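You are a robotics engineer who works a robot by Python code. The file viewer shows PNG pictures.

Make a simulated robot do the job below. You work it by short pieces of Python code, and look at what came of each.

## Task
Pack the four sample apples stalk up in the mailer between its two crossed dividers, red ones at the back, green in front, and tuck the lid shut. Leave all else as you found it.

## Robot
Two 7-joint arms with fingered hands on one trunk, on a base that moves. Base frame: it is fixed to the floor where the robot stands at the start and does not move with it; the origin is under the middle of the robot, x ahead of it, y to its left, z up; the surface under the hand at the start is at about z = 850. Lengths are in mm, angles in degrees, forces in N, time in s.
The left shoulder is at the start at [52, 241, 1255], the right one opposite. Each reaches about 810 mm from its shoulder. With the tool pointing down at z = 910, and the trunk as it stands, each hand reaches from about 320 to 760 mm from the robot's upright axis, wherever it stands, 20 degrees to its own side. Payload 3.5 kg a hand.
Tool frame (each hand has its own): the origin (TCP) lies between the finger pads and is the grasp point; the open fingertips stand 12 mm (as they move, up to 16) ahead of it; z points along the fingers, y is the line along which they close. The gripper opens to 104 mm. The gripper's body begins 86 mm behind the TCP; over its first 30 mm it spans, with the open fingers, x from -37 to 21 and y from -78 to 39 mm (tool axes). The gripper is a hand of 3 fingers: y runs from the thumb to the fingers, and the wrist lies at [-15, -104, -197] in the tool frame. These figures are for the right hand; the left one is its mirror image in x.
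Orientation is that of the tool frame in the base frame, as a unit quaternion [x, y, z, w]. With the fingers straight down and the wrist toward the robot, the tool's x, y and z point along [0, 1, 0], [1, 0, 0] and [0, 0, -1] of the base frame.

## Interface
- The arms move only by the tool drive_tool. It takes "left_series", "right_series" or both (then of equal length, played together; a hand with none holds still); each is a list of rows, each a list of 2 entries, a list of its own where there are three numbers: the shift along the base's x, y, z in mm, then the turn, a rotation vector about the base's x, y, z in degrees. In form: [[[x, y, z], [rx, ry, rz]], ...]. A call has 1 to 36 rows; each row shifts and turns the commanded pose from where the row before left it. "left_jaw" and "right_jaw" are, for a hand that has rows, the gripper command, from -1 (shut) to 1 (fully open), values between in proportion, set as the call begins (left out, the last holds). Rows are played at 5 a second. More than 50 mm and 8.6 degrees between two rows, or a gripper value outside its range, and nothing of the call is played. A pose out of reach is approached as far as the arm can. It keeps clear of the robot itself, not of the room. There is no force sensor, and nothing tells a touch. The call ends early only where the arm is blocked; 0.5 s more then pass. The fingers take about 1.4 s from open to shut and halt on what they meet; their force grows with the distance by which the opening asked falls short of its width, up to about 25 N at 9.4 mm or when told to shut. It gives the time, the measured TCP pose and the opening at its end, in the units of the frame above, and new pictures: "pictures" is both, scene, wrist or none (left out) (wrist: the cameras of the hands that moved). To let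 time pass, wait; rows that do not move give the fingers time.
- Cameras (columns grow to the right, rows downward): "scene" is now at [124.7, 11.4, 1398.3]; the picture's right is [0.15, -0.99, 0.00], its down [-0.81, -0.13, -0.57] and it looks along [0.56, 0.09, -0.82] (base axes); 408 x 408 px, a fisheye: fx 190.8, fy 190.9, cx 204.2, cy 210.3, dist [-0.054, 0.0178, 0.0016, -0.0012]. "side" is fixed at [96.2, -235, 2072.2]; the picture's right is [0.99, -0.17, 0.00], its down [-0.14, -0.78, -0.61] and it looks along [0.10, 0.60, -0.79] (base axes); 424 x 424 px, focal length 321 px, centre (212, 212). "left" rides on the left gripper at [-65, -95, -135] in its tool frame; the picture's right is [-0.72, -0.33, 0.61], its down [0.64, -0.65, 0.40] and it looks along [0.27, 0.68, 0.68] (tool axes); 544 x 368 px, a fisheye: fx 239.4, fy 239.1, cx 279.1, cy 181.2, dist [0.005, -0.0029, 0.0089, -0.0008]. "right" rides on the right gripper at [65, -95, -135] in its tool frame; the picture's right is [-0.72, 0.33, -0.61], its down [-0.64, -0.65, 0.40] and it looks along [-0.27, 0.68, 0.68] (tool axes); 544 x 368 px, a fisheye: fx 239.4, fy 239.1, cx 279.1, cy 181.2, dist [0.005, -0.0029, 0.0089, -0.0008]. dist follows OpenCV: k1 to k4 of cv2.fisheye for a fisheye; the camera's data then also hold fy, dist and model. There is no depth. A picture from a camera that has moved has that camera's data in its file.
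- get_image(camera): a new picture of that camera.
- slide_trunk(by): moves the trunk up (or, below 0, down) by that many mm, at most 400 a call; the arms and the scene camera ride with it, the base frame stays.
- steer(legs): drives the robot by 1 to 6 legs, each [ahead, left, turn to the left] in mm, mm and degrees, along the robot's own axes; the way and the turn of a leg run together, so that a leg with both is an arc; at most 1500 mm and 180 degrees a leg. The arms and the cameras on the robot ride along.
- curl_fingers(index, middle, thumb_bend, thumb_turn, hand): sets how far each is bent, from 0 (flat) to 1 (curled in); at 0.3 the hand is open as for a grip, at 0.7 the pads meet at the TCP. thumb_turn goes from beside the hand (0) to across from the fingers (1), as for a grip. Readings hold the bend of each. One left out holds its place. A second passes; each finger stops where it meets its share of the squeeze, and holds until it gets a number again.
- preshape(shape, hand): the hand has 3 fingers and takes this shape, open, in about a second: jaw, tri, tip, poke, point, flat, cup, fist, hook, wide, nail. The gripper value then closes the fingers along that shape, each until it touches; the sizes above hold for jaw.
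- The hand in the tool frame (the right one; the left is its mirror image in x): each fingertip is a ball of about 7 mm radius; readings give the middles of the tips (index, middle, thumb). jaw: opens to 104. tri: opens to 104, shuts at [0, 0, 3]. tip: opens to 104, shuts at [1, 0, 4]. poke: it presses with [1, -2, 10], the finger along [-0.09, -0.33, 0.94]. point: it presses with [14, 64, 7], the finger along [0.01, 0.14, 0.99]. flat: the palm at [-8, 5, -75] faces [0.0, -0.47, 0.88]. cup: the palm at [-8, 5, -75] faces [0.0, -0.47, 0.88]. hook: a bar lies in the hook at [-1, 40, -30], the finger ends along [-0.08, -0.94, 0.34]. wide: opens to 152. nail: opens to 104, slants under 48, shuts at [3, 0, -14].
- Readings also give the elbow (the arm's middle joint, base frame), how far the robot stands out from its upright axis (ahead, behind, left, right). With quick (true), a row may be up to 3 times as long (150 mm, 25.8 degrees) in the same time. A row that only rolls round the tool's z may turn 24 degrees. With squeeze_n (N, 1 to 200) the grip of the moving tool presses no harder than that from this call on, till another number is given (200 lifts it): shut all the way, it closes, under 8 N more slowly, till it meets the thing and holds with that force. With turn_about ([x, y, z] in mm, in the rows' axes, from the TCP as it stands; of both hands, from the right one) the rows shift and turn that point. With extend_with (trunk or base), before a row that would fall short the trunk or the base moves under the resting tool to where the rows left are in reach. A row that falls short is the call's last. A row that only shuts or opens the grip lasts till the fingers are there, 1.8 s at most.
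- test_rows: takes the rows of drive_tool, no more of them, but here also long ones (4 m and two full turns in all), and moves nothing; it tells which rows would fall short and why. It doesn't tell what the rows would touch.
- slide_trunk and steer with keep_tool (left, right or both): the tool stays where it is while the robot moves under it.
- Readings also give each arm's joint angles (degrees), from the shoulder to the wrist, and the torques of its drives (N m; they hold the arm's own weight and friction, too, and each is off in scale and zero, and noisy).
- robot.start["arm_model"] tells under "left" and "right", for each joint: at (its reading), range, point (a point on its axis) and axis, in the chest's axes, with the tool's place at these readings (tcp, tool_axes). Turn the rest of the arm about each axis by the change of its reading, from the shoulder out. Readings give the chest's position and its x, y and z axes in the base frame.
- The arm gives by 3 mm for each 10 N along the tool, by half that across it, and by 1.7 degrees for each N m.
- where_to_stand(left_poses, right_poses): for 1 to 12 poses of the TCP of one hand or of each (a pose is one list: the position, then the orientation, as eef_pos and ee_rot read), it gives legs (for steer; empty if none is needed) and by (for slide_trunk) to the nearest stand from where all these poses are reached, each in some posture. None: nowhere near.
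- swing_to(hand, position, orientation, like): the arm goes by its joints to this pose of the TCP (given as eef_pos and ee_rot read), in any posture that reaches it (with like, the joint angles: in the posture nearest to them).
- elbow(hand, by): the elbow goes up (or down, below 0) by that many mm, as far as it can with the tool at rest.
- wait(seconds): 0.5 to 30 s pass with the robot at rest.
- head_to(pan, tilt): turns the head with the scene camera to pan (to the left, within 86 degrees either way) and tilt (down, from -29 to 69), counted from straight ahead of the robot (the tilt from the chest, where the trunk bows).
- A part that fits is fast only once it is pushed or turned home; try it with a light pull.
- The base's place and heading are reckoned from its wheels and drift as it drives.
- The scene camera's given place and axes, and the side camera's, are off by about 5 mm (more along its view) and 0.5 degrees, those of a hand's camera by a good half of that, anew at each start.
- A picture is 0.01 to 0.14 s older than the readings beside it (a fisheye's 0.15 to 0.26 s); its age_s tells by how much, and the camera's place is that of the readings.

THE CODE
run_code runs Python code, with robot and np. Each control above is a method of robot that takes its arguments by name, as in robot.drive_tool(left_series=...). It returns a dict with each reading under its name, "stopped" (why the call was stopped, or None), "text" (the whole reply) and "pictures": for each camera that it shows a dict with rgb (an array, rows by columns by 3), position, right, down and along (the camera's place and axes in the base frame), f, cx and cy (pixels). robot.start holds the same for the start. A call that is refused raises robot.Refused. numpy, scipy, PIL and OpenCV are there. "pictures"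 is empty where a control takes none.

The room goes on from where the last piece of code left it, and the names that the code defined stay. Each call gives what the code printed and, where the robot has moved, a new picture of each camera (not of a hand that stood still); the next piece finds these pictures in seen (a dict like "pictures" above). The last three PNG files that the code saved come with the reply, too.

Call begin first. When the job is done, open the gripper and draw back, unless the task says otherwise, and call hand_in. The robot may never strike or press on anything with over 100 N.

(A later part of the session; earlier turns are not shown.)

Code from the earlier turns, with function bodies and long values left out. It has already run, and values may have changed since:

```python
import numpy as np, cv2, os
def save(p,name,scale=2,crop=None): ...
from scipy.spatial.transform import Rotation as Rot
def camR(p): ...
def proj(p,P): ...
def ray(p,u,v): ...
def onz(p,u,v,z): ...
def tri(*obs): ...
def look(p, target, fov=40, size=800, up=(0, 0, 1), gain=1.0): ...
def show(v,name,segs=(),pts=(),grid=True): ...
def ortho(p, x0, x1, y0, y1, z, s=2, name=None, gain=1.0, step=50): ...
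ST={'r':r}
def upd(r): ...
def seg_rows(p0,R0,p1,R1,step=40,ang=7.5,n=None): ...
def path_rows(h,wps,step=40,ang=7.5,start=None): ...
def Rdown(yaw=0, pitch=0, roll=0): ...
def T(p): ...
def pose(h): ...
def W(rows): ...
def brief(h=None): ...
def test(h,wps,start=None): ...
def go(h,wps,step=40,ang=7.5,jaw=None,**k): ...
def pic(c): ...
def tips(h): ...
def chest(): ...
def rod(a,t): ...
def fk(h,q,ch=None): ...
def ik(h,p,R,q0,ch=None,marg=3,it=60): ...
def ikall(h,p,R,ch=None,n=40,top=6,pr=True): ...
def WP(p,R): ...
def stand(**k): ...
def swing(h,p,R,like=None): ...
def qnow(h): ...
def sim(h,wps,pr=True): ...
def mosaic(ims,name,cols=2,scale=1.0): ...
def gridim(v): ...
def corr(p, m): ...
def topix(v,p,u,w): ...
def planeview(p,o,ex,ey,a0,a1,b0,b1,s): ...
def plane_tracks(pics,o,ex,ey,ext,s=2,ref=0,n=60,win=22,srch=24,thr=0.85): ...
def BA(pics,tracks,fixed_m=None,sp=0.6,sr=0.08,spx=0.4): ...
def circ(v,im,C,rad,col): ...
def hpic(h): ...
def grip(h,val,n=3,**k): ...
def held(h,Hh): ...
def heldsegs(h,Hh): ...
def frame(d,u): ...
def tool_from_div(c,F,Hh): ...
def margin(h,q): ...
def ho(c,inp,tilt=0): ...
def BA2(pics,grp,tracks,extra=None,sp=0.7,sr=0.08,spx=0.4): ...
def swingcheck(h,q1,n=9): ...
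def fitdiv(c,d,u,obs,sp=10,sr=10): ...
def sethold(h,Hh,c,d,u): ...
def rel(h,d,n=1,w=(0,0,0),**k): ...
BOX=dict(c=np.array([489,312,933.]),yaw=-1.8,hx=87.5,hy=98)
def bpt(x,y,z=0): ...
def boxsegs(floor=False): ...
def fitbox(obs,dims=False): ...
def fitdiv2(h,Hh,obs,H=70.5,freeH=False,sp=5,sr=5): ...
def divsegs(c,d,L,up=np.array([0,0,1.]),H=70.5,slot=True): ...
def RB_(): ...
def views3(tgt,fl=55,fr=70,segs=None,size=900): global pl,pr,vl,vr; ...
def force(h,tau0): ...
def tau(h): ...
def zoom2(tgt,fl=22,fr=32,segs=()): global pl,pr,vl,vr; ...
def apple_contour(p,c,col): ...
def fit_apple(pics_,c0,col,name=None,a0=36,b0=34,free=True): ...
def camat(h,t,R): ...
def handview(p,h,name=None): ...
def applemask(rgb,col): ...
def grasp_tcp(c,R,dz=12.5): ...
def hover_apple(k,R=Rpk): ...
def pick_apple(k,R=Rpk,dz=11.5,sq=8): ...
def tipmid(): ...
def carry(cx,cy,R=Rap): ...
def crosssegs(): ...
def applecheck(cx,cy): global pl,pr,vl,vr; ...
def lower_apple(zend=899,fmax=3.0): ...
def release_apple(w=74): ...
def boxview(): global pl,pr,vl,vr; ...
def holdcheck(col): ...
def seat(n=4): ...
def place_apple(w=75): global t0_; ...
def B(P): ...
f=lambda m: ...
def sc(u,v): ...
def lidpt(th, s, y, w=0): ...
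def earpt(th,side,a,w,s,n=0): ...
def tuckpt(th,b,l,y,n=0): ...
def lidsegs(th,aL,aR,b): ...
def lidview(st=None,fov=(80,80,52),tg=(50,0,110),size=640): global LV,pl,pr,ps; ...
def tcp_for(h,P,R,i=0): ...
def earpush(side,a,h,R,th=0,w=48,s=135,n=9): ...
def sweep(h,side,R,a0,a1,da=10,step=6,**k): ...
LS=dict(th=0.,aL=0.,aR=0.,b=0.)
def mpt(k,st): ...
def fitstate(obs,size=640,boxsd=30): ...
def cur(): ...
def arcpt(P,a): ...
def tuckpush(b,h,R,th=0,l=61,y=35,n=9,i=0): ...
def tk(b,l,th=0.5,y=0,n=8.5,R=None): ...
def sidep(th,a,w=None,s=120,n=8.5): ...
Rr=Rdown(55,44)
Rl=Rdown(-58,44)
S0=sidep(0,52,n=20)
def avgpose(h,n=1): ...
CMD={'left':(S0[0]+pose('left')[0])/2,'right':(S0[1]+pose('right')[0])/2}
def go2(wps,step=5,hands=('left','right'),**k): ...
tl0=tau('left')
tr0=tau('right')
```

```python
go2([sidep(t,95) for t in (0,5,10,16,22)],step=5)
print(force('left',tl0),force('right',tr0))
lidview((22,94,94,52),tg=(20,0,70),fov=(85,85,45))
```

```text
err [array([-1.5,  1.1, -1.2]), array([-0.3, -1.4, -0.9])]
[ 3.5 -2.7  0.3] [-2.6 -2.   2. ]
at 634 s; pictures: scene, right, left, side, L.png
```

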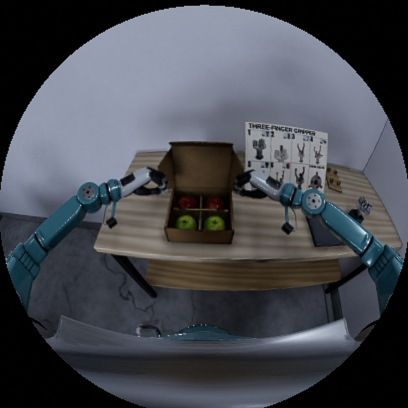

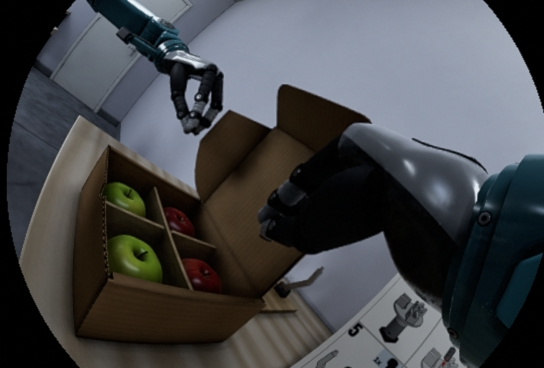

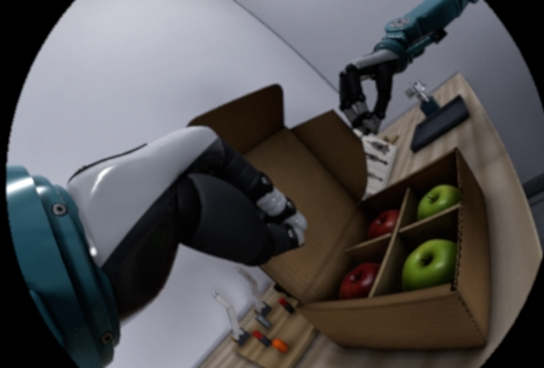

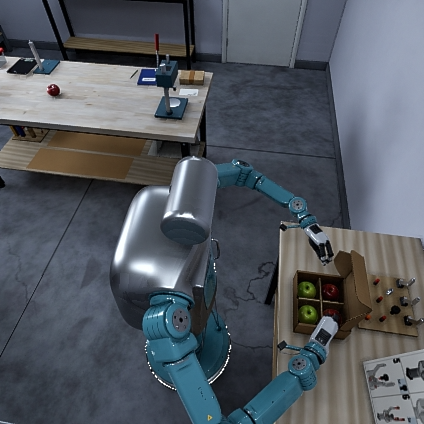

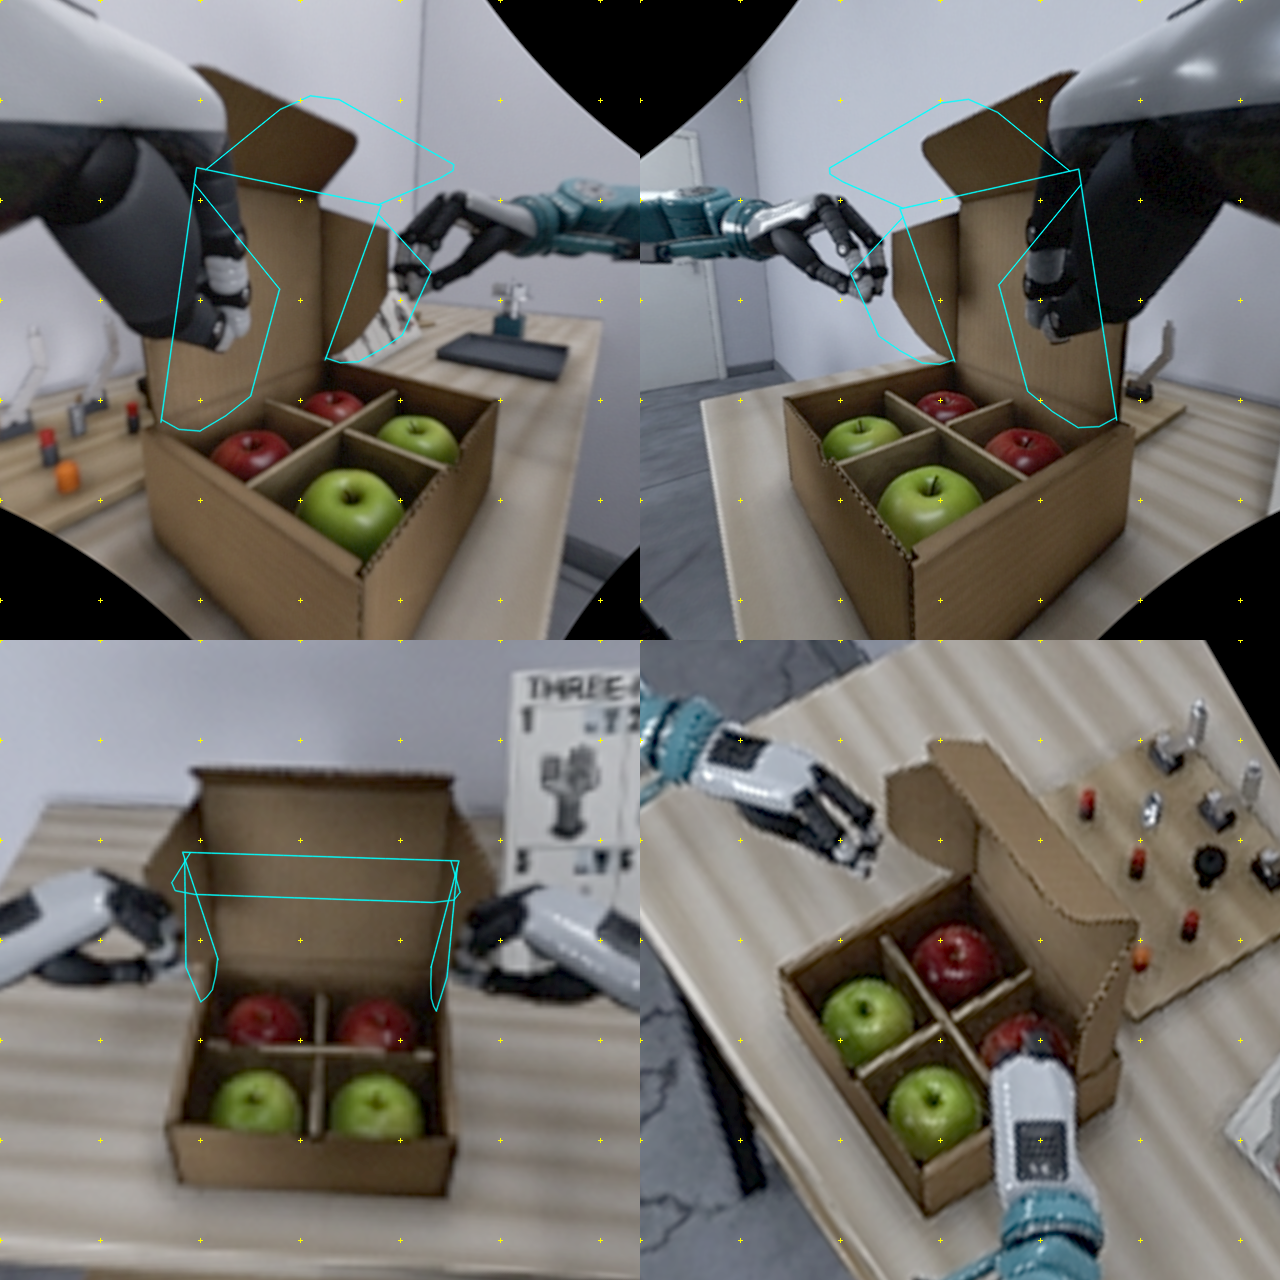

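```python
go2([(CMD['left']+[-25,70,30],CMD['right']+[-25,-70,30])],step=15)
upd(robot.drive_tool(left_series=[[[0,0,0],[0,0,0]]]*4,right_series=[[[0,0,0],[0,0,0]]]*4,left_jaw=0.15,right_jaw=0.15,squeeze_n=200))
upd(robot.wait(seconds=1.5))
print(ST['r']['left_fingertips'],ST['r']['right_fingertips'])
def Rlid(th): 
    ax=Rot.from_euler('z',BOX['yaw'],degrees=True).apply([0,1,0]); return Rot.from_rotvec(-np.radians(th)*ax)
def gR(side,th,psi=25,pit=12,rol=40): return Rlid(th)*Rdown(BOX['yaw']-side*psi,pit,-side*rol)
def gpose(side,th,a,w=None,s=116,n=8.5,out=0):
    h='left' if side>0 else 'right'; R=gR(side,th); w=61-(a-57)*0.135 if w is None else w
    return (tcp_for(h,earpt(th,side,a,w,s,n),R,2)+(bpt(0,side*out,0)-bpt(0,0,0)),R)
for side,h in ((1,'left'),(-1,'right')):
    p,R=gpose(side,0,94); print([B(p+R.apply(f)) for f in ST['r'][h+'_fingertips']])
    p,R=gpose(side,0,57,n=20); print([B(p+R.apply(f)) for f in ST['r'][h+'_fingertips']])
    w=[gpose(side,0,57,n=20,out=30),gpose(side,0,57,n=20),gpose(side,0,94),gpose(side,25,94),gpose(side,48,94),gpose(side,65,94,out=18)]
    t=test(h,w); sim(h,w)
print(brief())
lidview((0,57,57,52),tg=(40,0,90),fov=(75,75,45))
```

```text
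err [array([-0.7,  1. , -1.6]), array([ 0.5, -1.4, -0.5])]
[[-6.1, 36.1, 4.3], [10.7, 37.1, 4.0], [-0.3, -37.8, 2.2]] [[5.9, 37.3, 4.2], [-10.9, 37.5, 3.7], [-0.1, -38.1, 3.2]]
[array([101.2,  73.8, 130.9]), array([107.6,  85.3, 120.5]), array([ 33.5, 100.8, 117. ])]
[array([117.4, 119.2, 130.9]), array([123.8, 130.8, 120.5]), array([ 49.7, 146.2, 117. ])]
every row is in reach
left fingertips at the last pose, as now bent (base frame): [[577.0, 255.0, 1000.0], [593.0, 262.0, 1001.0], [572.0, 285.0, 932.0]]
  q [78, 41, -73, 64, 122, -44, -8] e 0.0 elb [ 246.6  727.8 1192.3] wrist [ 516.9  656.3 1178.7]
  q [79, 40, -76, 66, 119, -41, -3] e 0.0 elb [ 252.7  720.  1193.4] wrist [ 516.1  626.3 1178.7]
  q [81, 39, -81, 75, 113, -33, 8] e 0.1 elb [ 255.3  718.3 1199.3] wrist [ 498.6  581.5 1178.6]
  q [68, 52, -80, 99, 77, -5, 21] e 0.3 elb [ 199.3  767.5 1165.4] wrist [ 404.6  584.4 1113.8]
  q [41, 50, -63, 101, 55, 13, 11] e 0.3 elb [ 145.3  764.6 1092.9] wrist [ 349.3  585.7 1024.1]
  q [37, 48, -68, 90, 43, 38, 7] e 0.0 elb [ 135.7  755.3 1074.5] wrist [334.2 604.1 947.6]
[array([102.6, -72.5, 132.1]), array([108.3, -84.4, 121.7]), array([ 33.5, -99.4, 117. ])]
[array([ 118.8, -117.9,  132.1]), array([ 124.5, -129.9,  121.7]), array([  49.7, -144.8,  117. ])]
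every row is in reach
right fingertips at the last pose, as now bent (base frame): [[519.0, 83.0, 1000.0], [527.0, 68.0, 1000.0], [496.0, 63.0, 931.0]]
  q [77, 44, -74, 74, 113, -38, 5] e 0.0 elb [ 238.4 -122.2 1190.8] wrist [ 497.8  -17.4 1179.7]
  q [78, 42, -77, 75, 110, -35, 10] e 0.0 elb [ 247.9 -111.1 1193. ] wrist [ 498.7   12.5 1179.6]
  q [81, 40, -83, 81, 101, -29, 24] e 0.2 elb [ 256.  -102.8 1201. ] wrist [ 483.9   58.3 1179.6]
  q [58, 48, -68, 104, 38, -14, 55] e 0.3 elb [ 194.8 -139.4 1133.2] wrist [ 389.2   61.2 1115. ]
  q [25, 40, -43, 106, 8, 0, 46] e 0.0 elb [ 115.3 -112.  1036.7] wrist [ 333.7   62.8 1025.1]
  q [14, 33, -34, 95, 0, 24, 32] e 0.0 elb [  75.1  -83.9 1003.1] wrist [317.4  45.2 948.3]
left [ 471.1  498.7 1052.9] y [0.383, -0.609, 0.694] z [0.371, -0.587, -0.72] w 57.0 q [37.6, 60.7, -41.0, 102.4, 135.3, -29.5, -72.2] elb [ 117.3  804.8 1134.1]
right [ 465.6  141.3 1052.5] y [0.41, 0.589, 0.696] z [0.399, 0.571, -0.718] w 58.8 q [36.2, 60.3, -42.0, 108.4, 124.8, -21.6, -62.0] elb [ 116.7 -183.4 1126.9]
t 638.6 base [-39.7 306.3] 0.0 chest [  -8.3  308.1 1259.5]
None
at 639 s; pictures: scene, right, left, side, L.png
```

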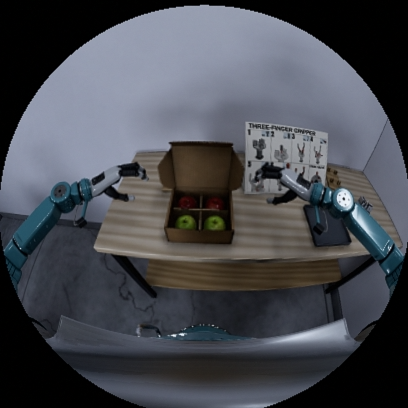

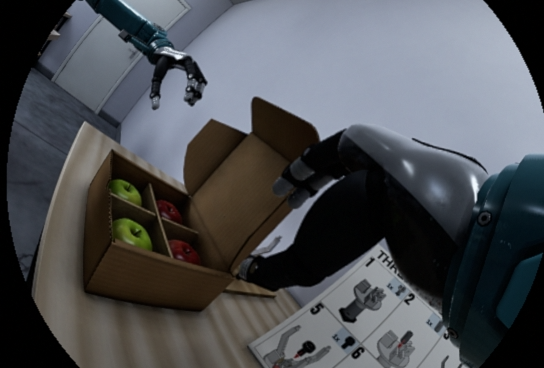

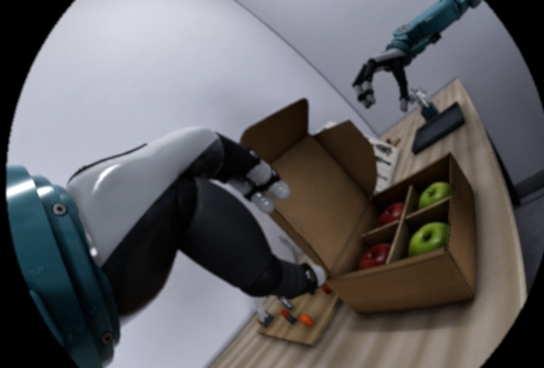

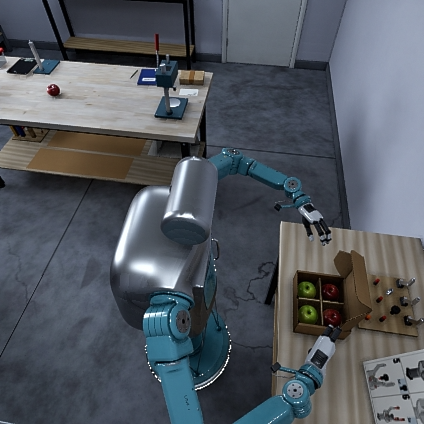

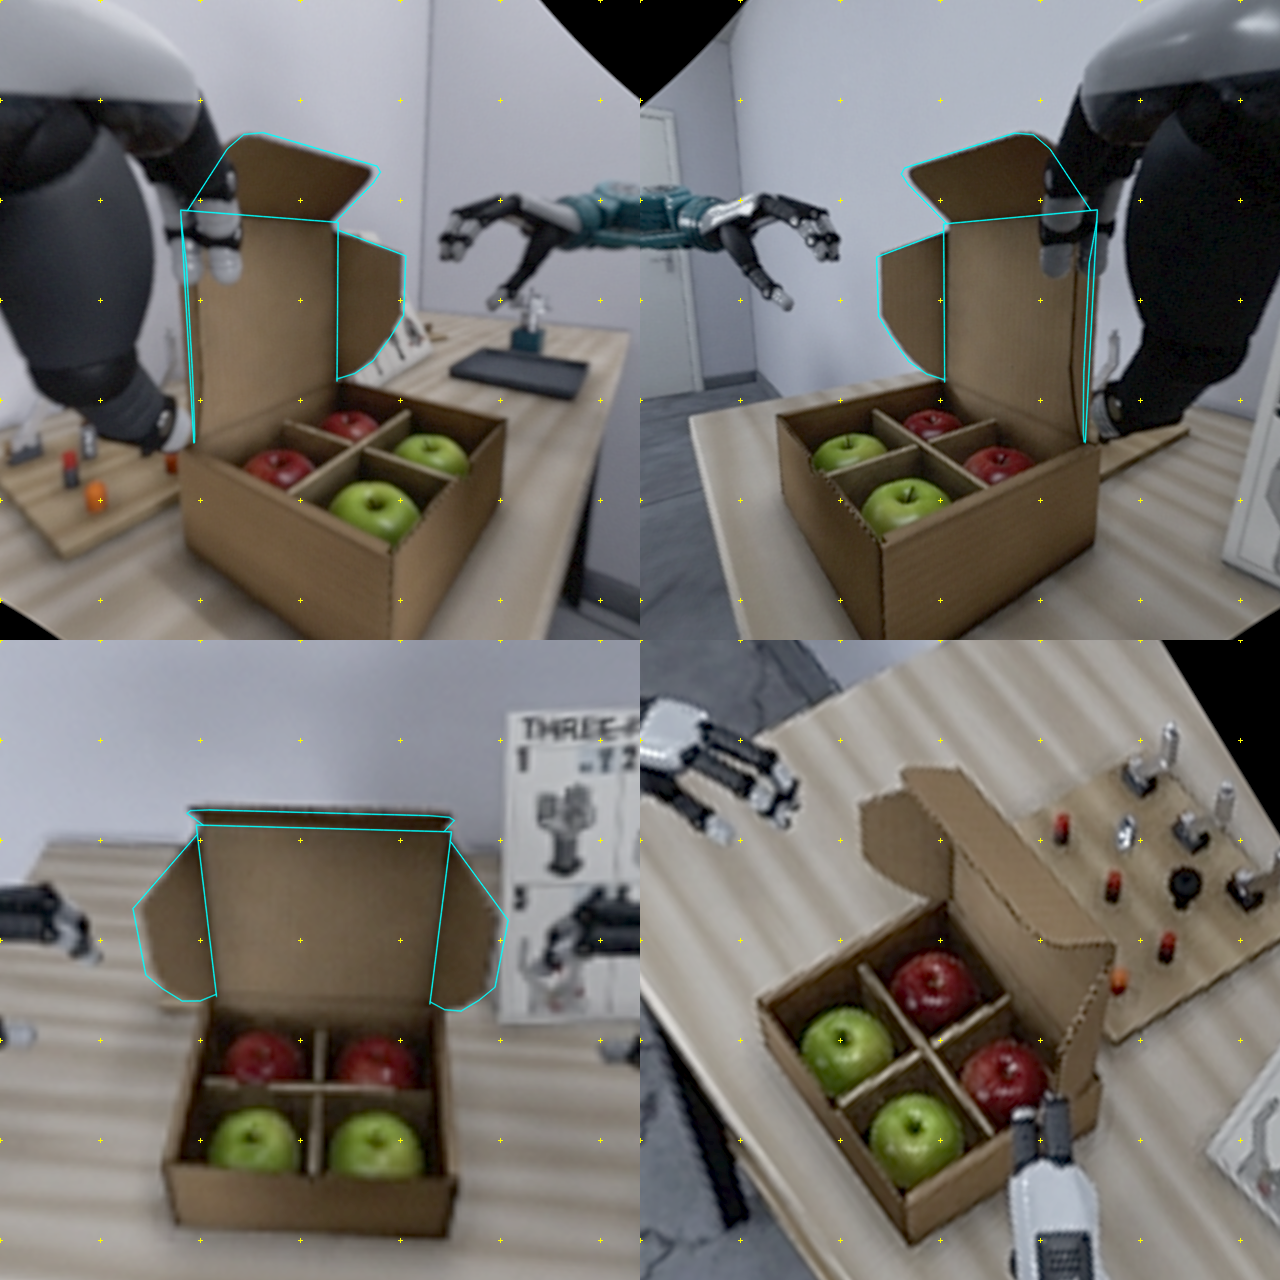

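```python
LS.update(th=-1,aL=60,aR=60)
upd(robot.drive_tool(left_series=[[[0,0,0],[0,0,0]]]*3,right_series=[[[0,0,0],[0,0,0]]]*3,left_jaw=0.07,right_jaw=0.07))
upd(robot.wait(seconds=1.5))
print(ST['r']['left_fingertips'],ST['r']['right_fingertips'])
def gR(side,th,psi=25,pit=10,rol=36): return Rlid(th)*Rdown(BOX['yaw']-side*psi,pit,-side*rol)
G0={}
for side,h in ((1,'left'),(-1,'right')):
    p,R=gpose(side,0,94); print([B(p+R.apply(f)) for f in ST['r'][h+'_fingertips']])
    pa,_=gpose(side,-1,60,n=20,out=45); G0[h]=gpose(side,-1,60,n=20)
    go(h,[(pa+[-50,0,10],R),(pa,R,20),(G0[h][0],G0[h][1],12)],step=25,ang=6)
print(brief())
print([B(t) for t in tips('left')],[B(t) for t in tips('right')])
lidview(cur(),tg=(60,0,110),fov=(85,85,50))
```

```text
[[-6.0, 34.5, 4.5], [11.0, 35.5, 3.7], [0.5, -36.3, 2.8]] [[5.5, 34.3, 4.6], [-11.0, 34.5, 3.8], [0.0, -36.1, 3.2]]
[array([ 97.4,  72.1, 129.4]), array([104.2,  84.7, 120.2]), array([ 33.5, 100.8, 117. ])]
err [ 0.1 -3.3  1.4]
[array([ 97.4, -71.7, 129. ]), array([103.3, -84.2, 120. ]), array([ 33.5, -99.4, 117. ])]
left [ 587.6  446.5 1059. ] y [0.926, -0.356, 0.129] z [-0.119, -0.598, -0.793] w 55.9 q [79.5, 38.1, -74.7, 66.4, 113.0, -43.8, 0.2] elb [ 257.8  714.  1197.9]
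right [ 580.2  183.4 1056. ] y [0.947, 0.298, 0.12] z [-0.088, 0.6, -0.795] w 54.9 q [79.0, 39.9, -75.9, 74.2, 103.7, -39.1, 13.3] elb [ 252.4 -106.4 1193.2]
t 648.5 base [-39.7 306.3] 0.0 chest [  -9.4  307.4 1261. ]
None
[array([113.8, 111.4, 130.7]), array([120.6, 123.9, 121.4]), array([ 49.9, 140.4, 119.1])] [array([ 114.1, -115.4,  127. ]), array([ 119.8, -127.9,  117.9]), array([  50. , -143.2,  116.4])]
at 648 s; pictures: scene, right, left, side, L.png
```

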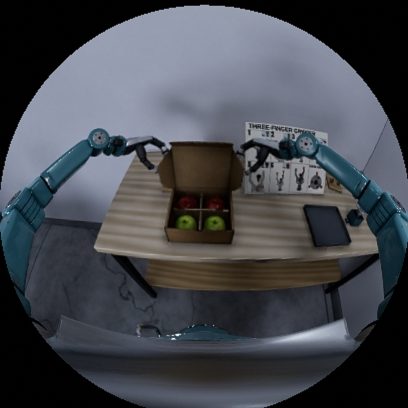

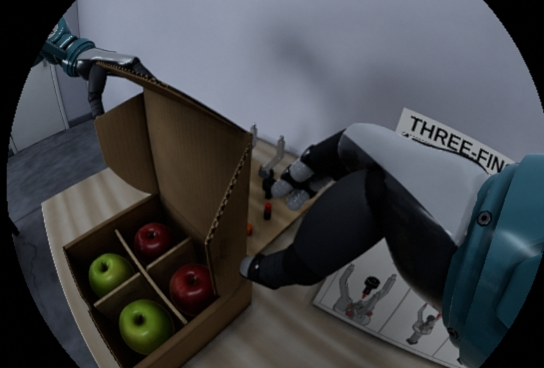

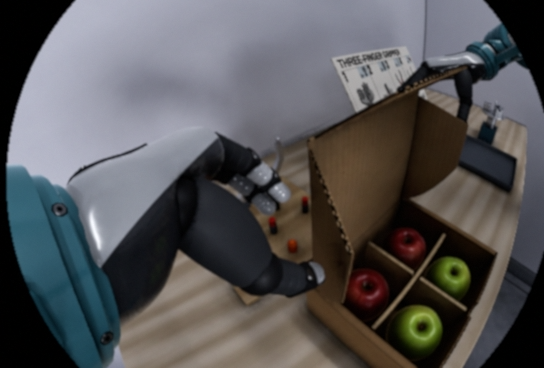

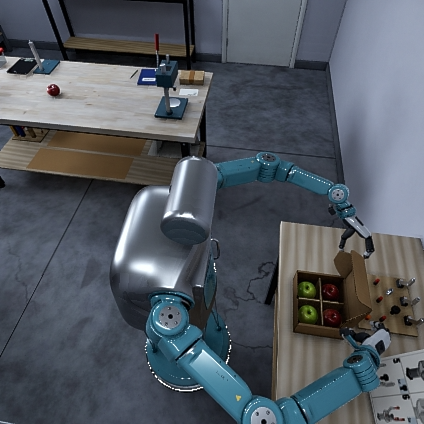

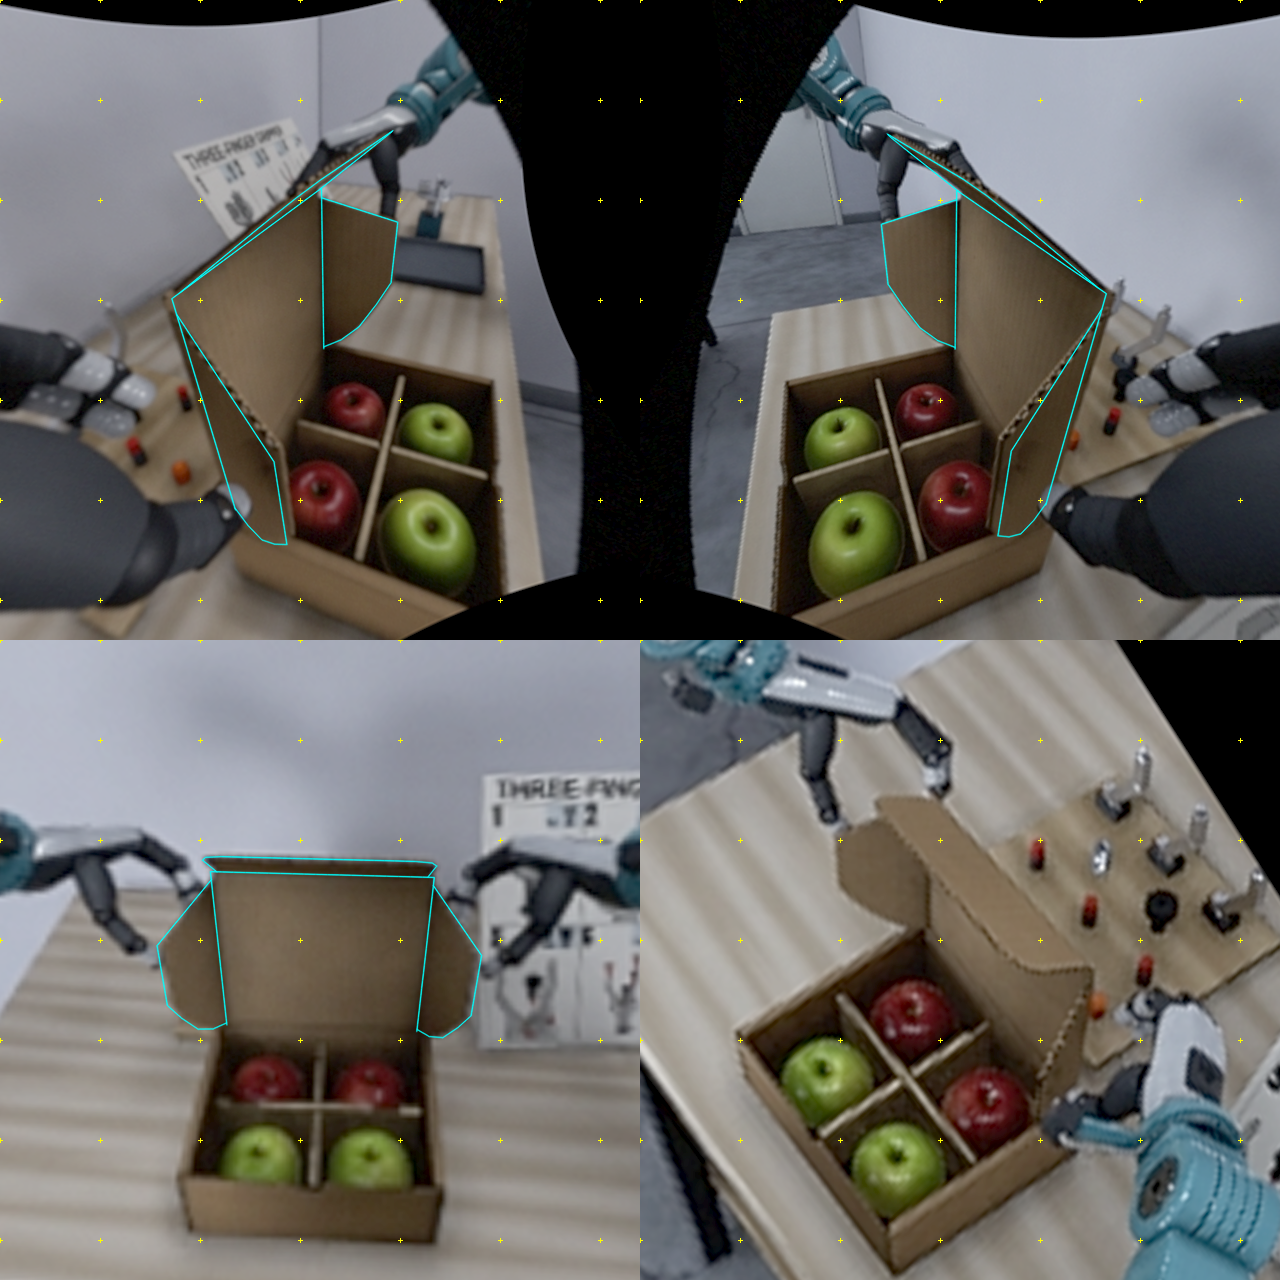

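```python
CP={h:((G0[h][0]+pose(h)[0])/2,G0[h][1]) for h in ('left','right')}
def goP(wps,hands=('left','right'),step=5,ang=2.2,**k):
    rows={h:[] for h in hands}
    for w in wps:
        w=dict(zip(hands,w))
        n=max(1,int(np.ceil(max(max(np.linalg.norm(w[h][0]-CP[h][0])/step,np.degrees((w[h][1]*CP[h][1].inv()).magnitude())/ang) for h in hands))))
        for h in hands:
            rows[h]+=[[((w[h][0]-CP[h][0])/n).tolist(),((w[h][1]*CP[h][1].inv()).as_rotvec(degrees=True)/n).tolist()]]*n; CP[h]=(np.array(w[h][0],float),w[h][1])
    N=len(rows[hands[0]])
    for i in range(0,N,36):
        r=upd(robot.drive_tool(**{h+'_series':W(rows[h][i:i+36]) for h in hands},**k))
        if r['stopped']: print('STOP',r['stopped'],r['text'][:400]); break
    print('err',[(pose(h)[0]-CP[h][0],round(np.degrees((pose(h)[1]*CP[h][1].inv()).magnitude()),1)) for h in hands])
def both(th,a,**k): return gpose(1,th,a,**k),gpose(-1,th,a,**k)
tl0=tau('left'); tr0=tau('right')
goP([both(-1,63),both(-1,73),both(-0.5,83),both(0,94)])
print(force('left',tl0),force('right',tr0))
print([B(t) for t in tips('left')],[B(t) for t in tips('right')])
lidview((0,94,94,52),tg=(50,0,90),fov=(95,95,45))
```

```text
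err [(array([ 0.3,  0.6, -0.4]), np.float64(0.4)), (array([1. , 0.6, 0.6]), np.float64(0.4))]
[-1.6  3.4  0.6] [-0.9 -1.5  0.1]
[array([ 97.7,  72.5, 128.9]), array([104.5,  85.1, 119.7]), array([ 33.9, 101.5, 116.7])] [array([ 99.1, -70.6, 130.4]), array([104.2, -83.4, 120.4]), array([ 34.5, -98.8, 117.8])]
at 651 s; pictures: scene, right, left, side, L.png
```

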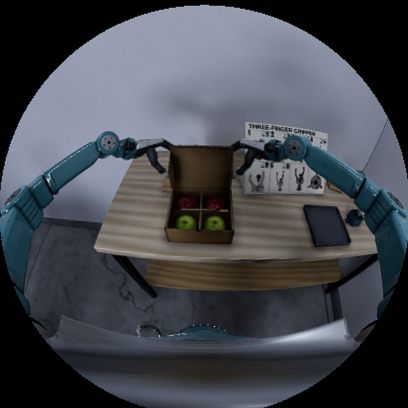

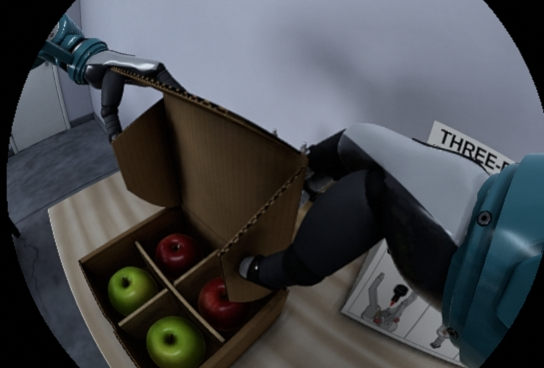

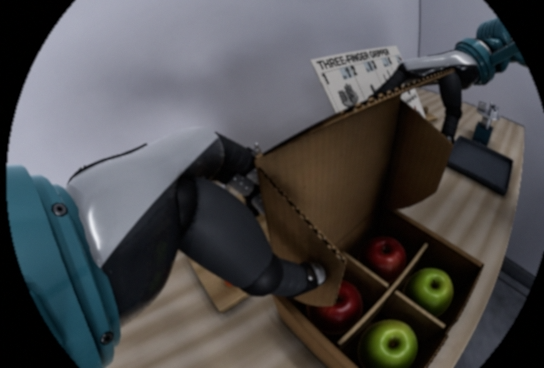

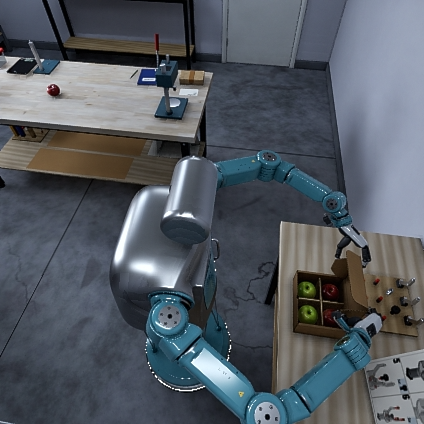

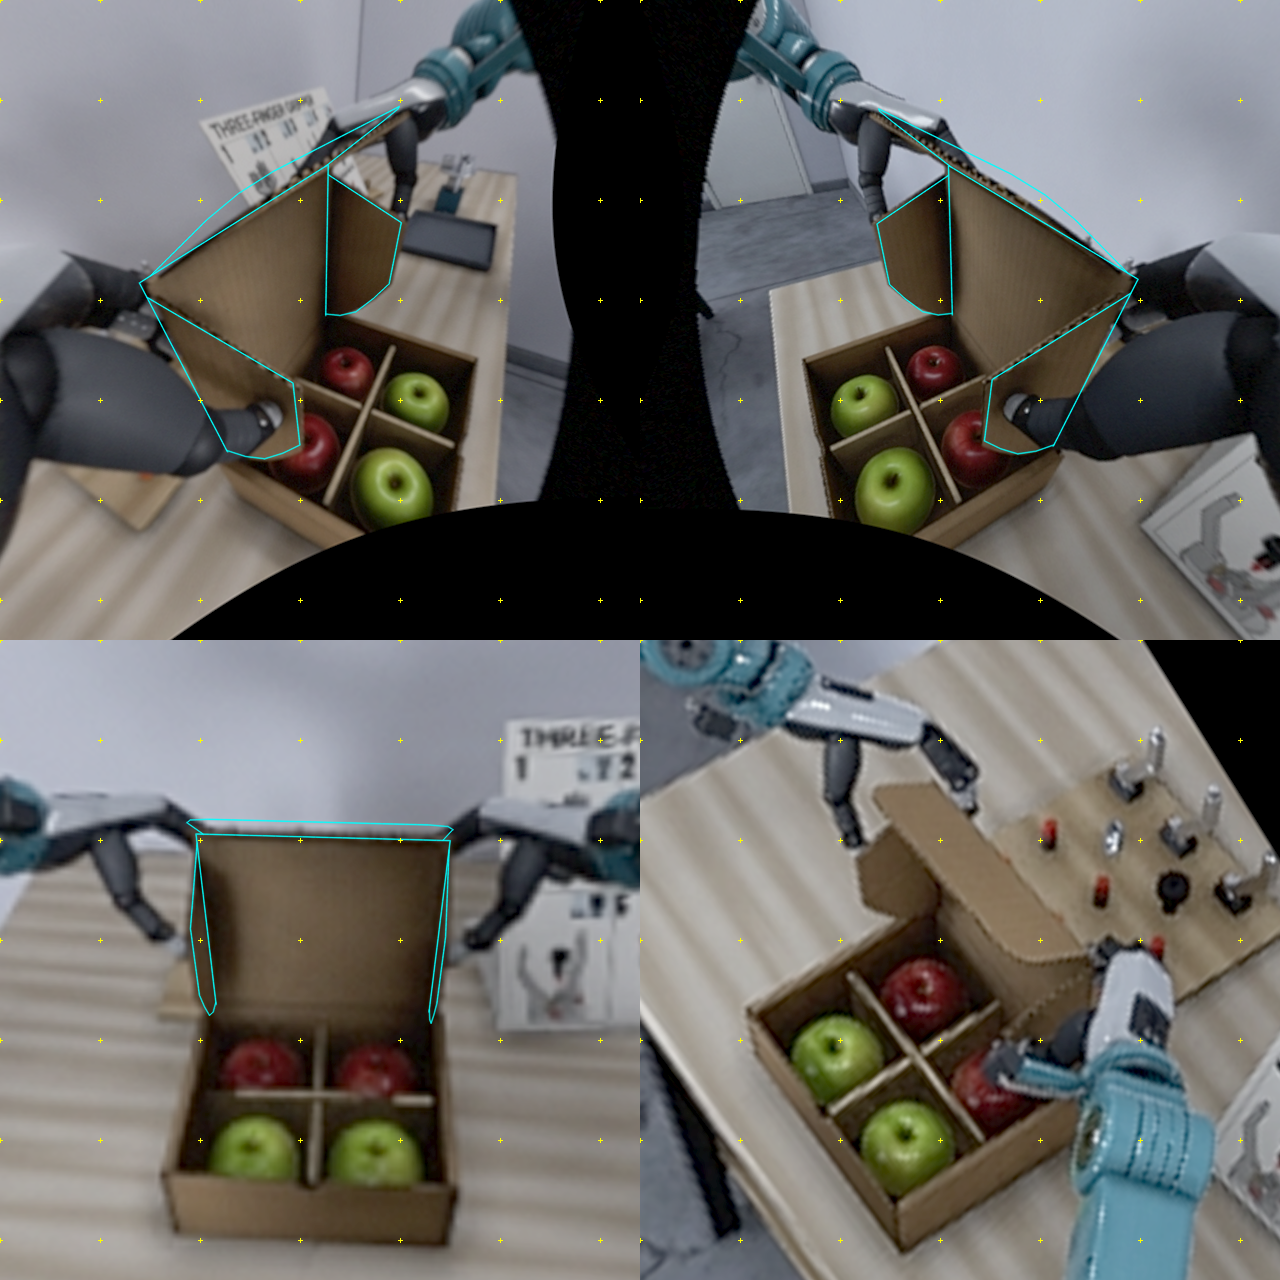

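```python
goP([both(t,94.5) for t in (4,8,12,17,22)])
print(force('left',tl0),force('right',tr0))
print(brief())
lidview((23,94,94,54),tg=(30,0,70),fov=(95,95,45))
```

```text
err [(array([ 0.9, -1. , -0.5]), np.float64(0.1)), (array([ 0.2, -0.2,  0.1]), np.float64(0.2))]
[ 2.3 -0.1  1.6] [7.7 2.6 0.3]
left [ 526.3  407.3 1039.4] y [0.805, -0.346, 0.482] z [0.203, -0.604, -0.771] w 55.2 q [72.3, 50.6, -82.3, 99.4, 65.7, -11.8, 35.0] elb [ 210.2  763.2 1176.8]
right [ 520.5  229.2 1040. ] y [0.825, 0.302, 0.478] z [0.231, 0.591, -0.773] w 55.5 q [64.2, 47.8, -72.5, 103.8, 42.9, -20.2, 53.9] elb [ 209.1 -135.5 1150.9]
t 654.3 base [-39.7 306.3] 0.0 chest [  -8.3  307.6 1260.2]
None
at 654 s; pictures: scene, right, left, side, L.png
```

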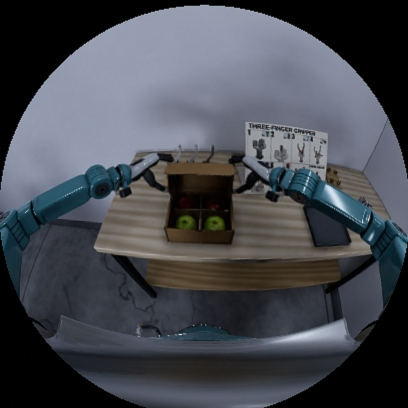

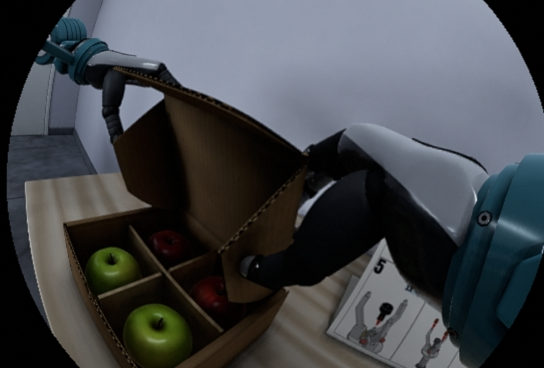

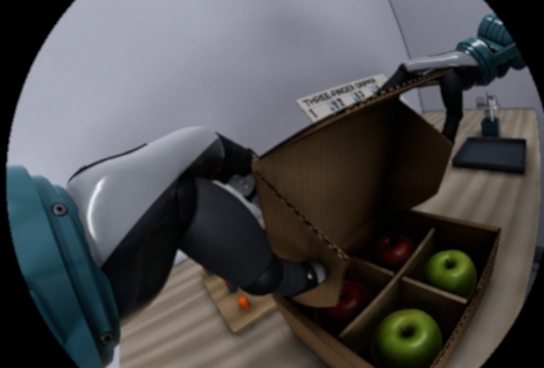

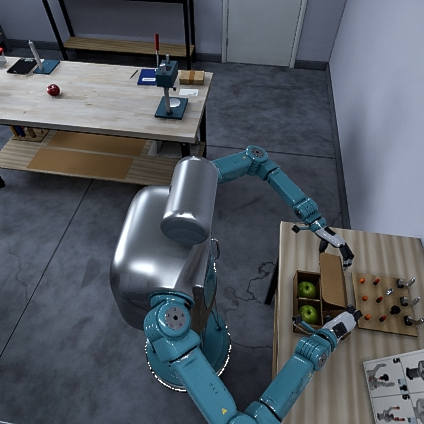

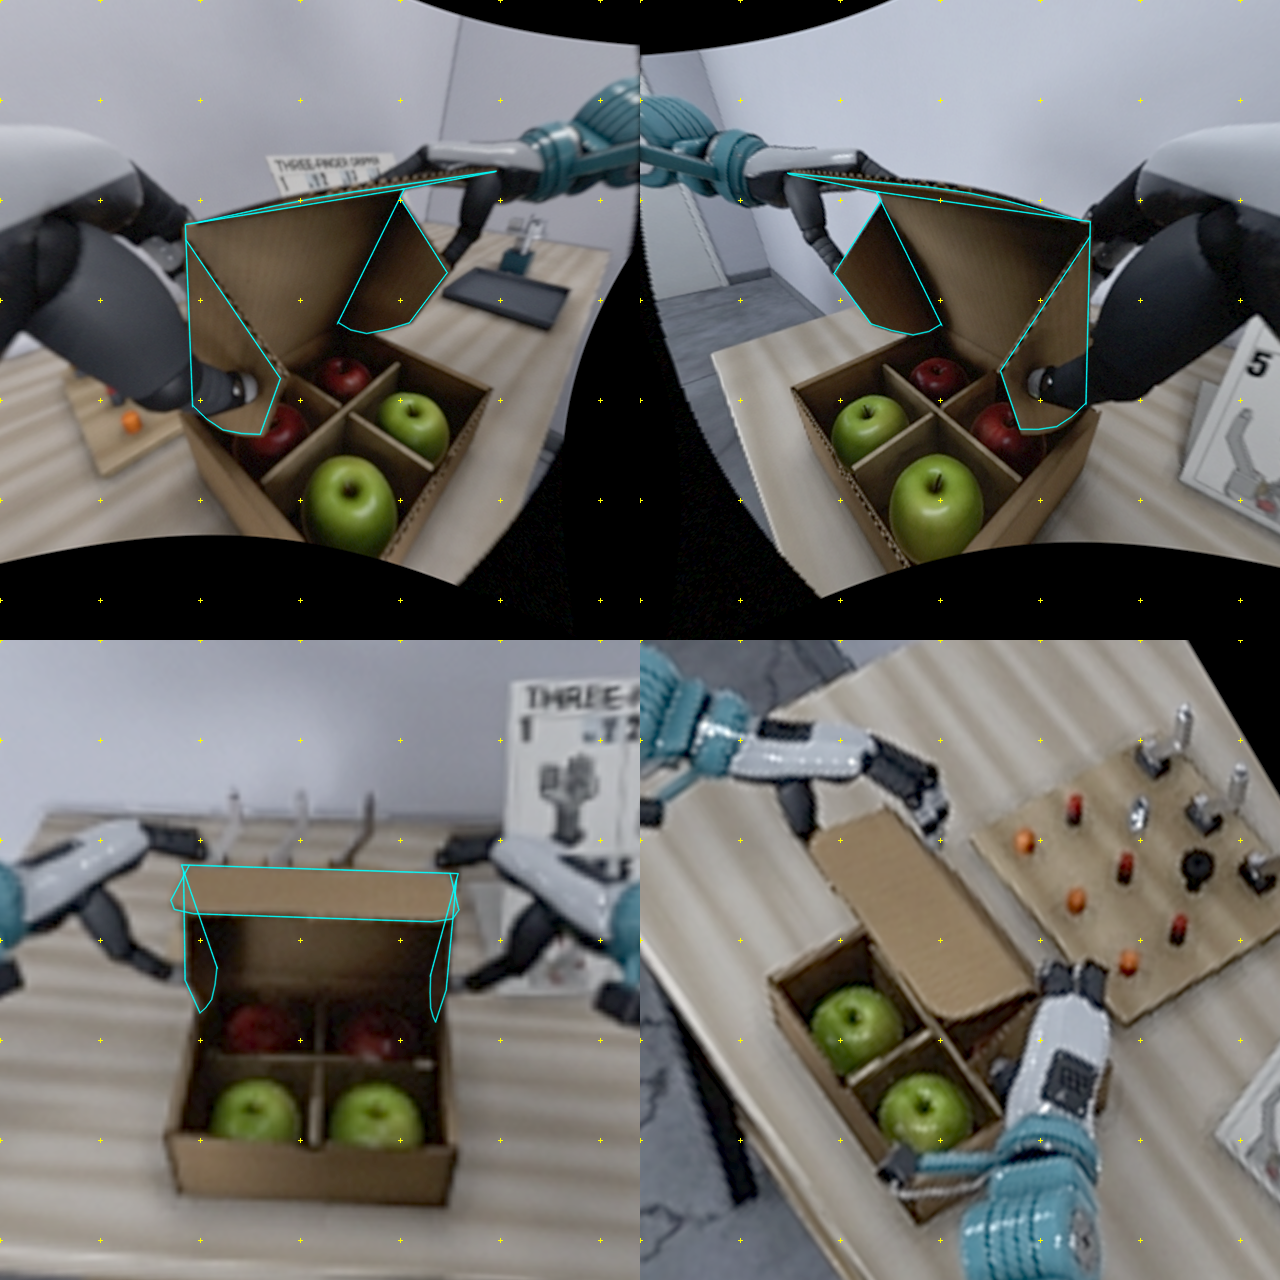

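```python
goP([both(t,94) for t in (26,30,34,39,44)],ang=1.6)
print(force('left',tl0),force('right',tr0))
print(brief())
lidview((45,94,94,54),tg=(10,0,40),fov=(95,95,45))
```

```text
err [(array([ 0.7, -1.6, -0.6]), np.float64(0.3)), (array([-1. , -1.5,  1.5]), np.float64(0.1))]
[ 18.3 -10.   -1.8] [21.9  8.2 -2. ]
left [ 491.2  408.2 1006.5] y [0.563, -0.342, 0.752] z [0.472, -0.614, -0.632] w 54.6 q [34.9, 47.5, -51.6, 105.1, 30.3, -1.3, 32.3] elb [ 133.4  756.9 1078. ]
right [ 484.3  228.4 1008.6] y [0.583, 0.308, 0.752] z [0.507, 0.585, -0.633] w 51.6 q [29.4, 42.3, -46.5, 109.3, 5.0, -9.7, 52.0] elb [ 129.5 -119.  1051.3]
t 658.2 base [-39.7 306.3] 0.0 chest [  -8.5  307.8 1260.2]
None
at 658 s; pictures: scene, right, left, side, L.png
```

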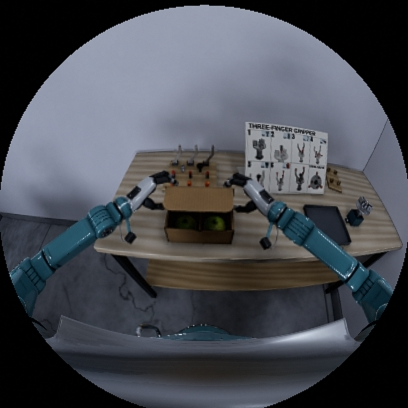

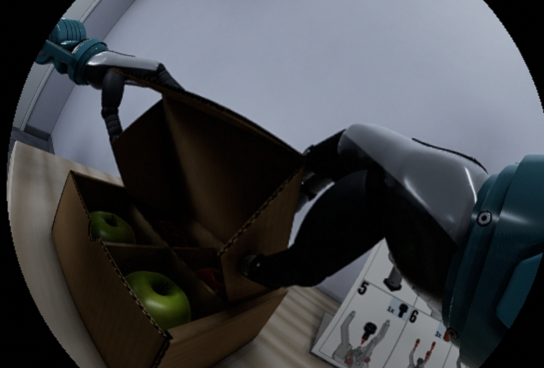

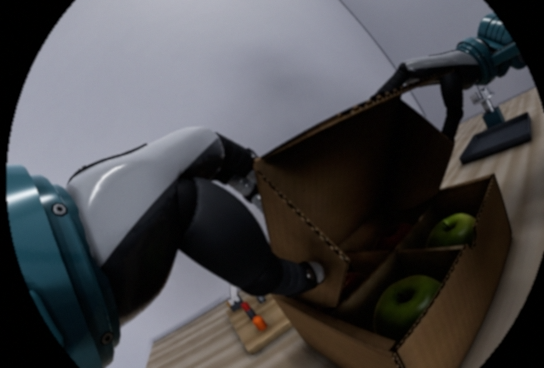

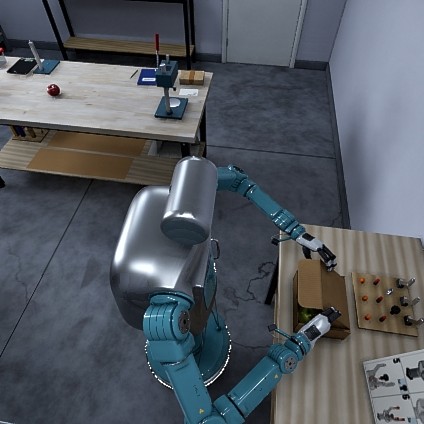

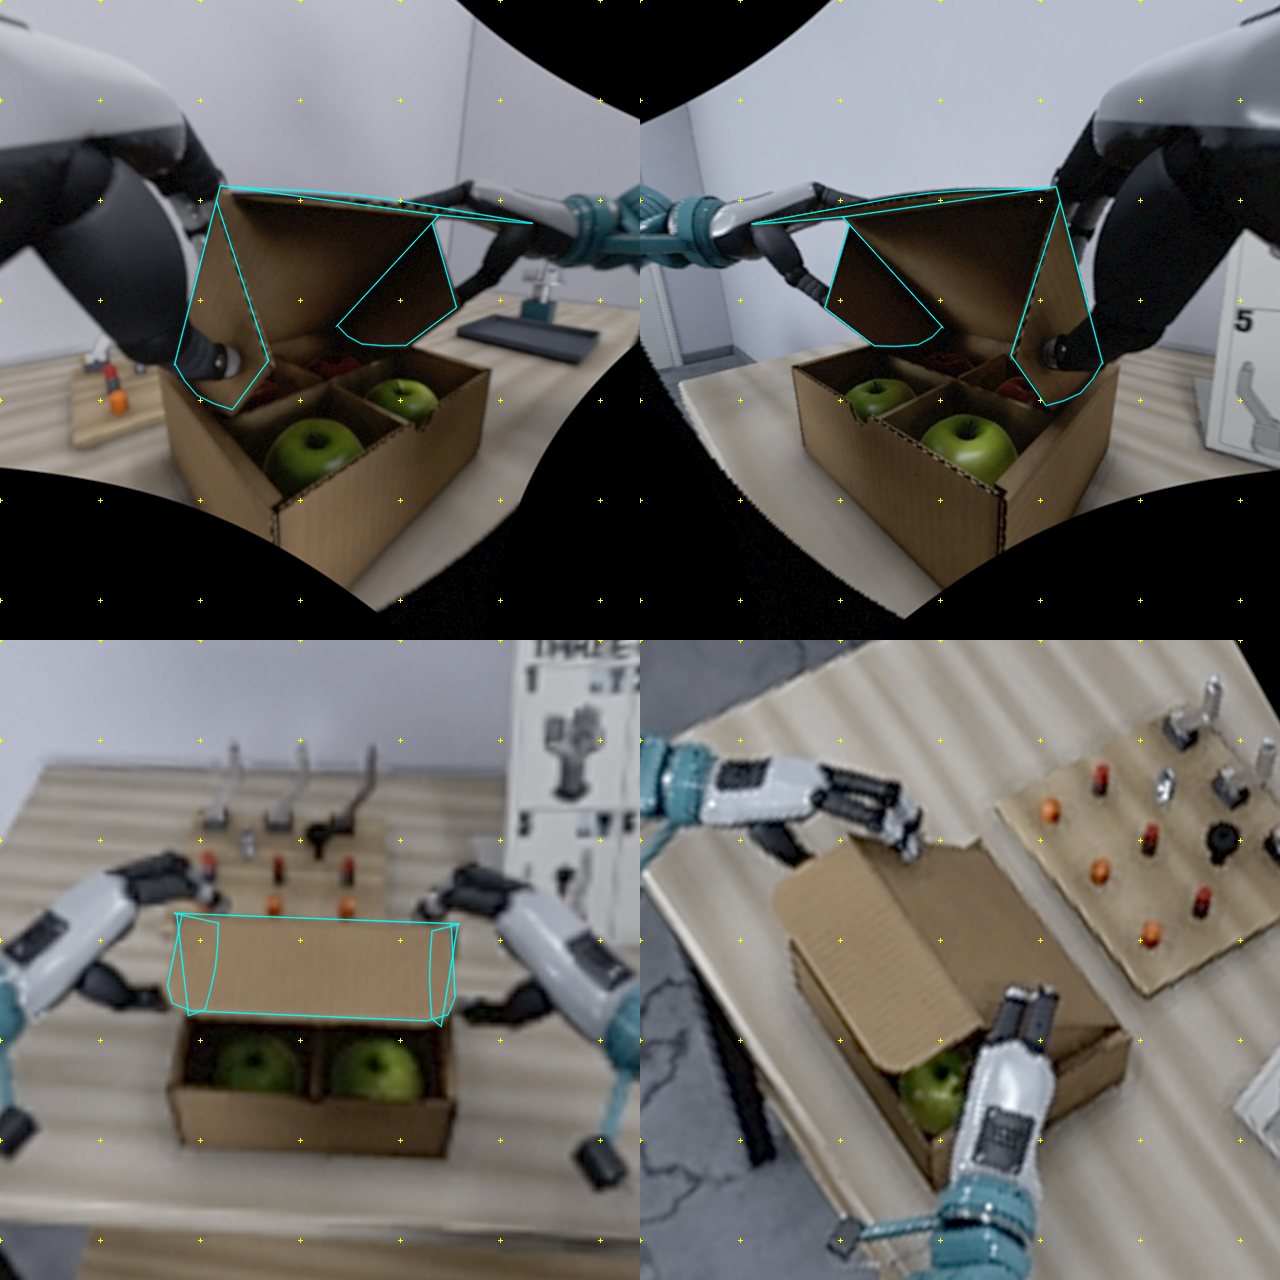

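```python
goP([both(45,94),both(46,94,out=5),both(46,94,out=13,s=122)],step=3)
tl0=tau('left'); tr0=tau('right')
print([B(t) for t in tips('left')],[B(t) for t in tips('right')])
lidview((47,89.5,89.5,57),tg=(10,0,30),fov=(75,75,45))
```

```text
err [(array([ 0.3, -1.5, -2.2]), np.float64(0.4)), (array([-0. , -0.7,  0. ]), np.float64(0.4))]
[array([-2.2, 85. , 97.5]), array([ 9.4, 97.6, 96. ]), array([-37.1, 113.7,  43.2])] [array([ -2.8, -84.3,  99.5]), array([  9.7, -96.4,  96.6]), array([ -36.9, -112.5,   44.4])]
at 660 s; pictures: scene, right, left, side, L.png
```

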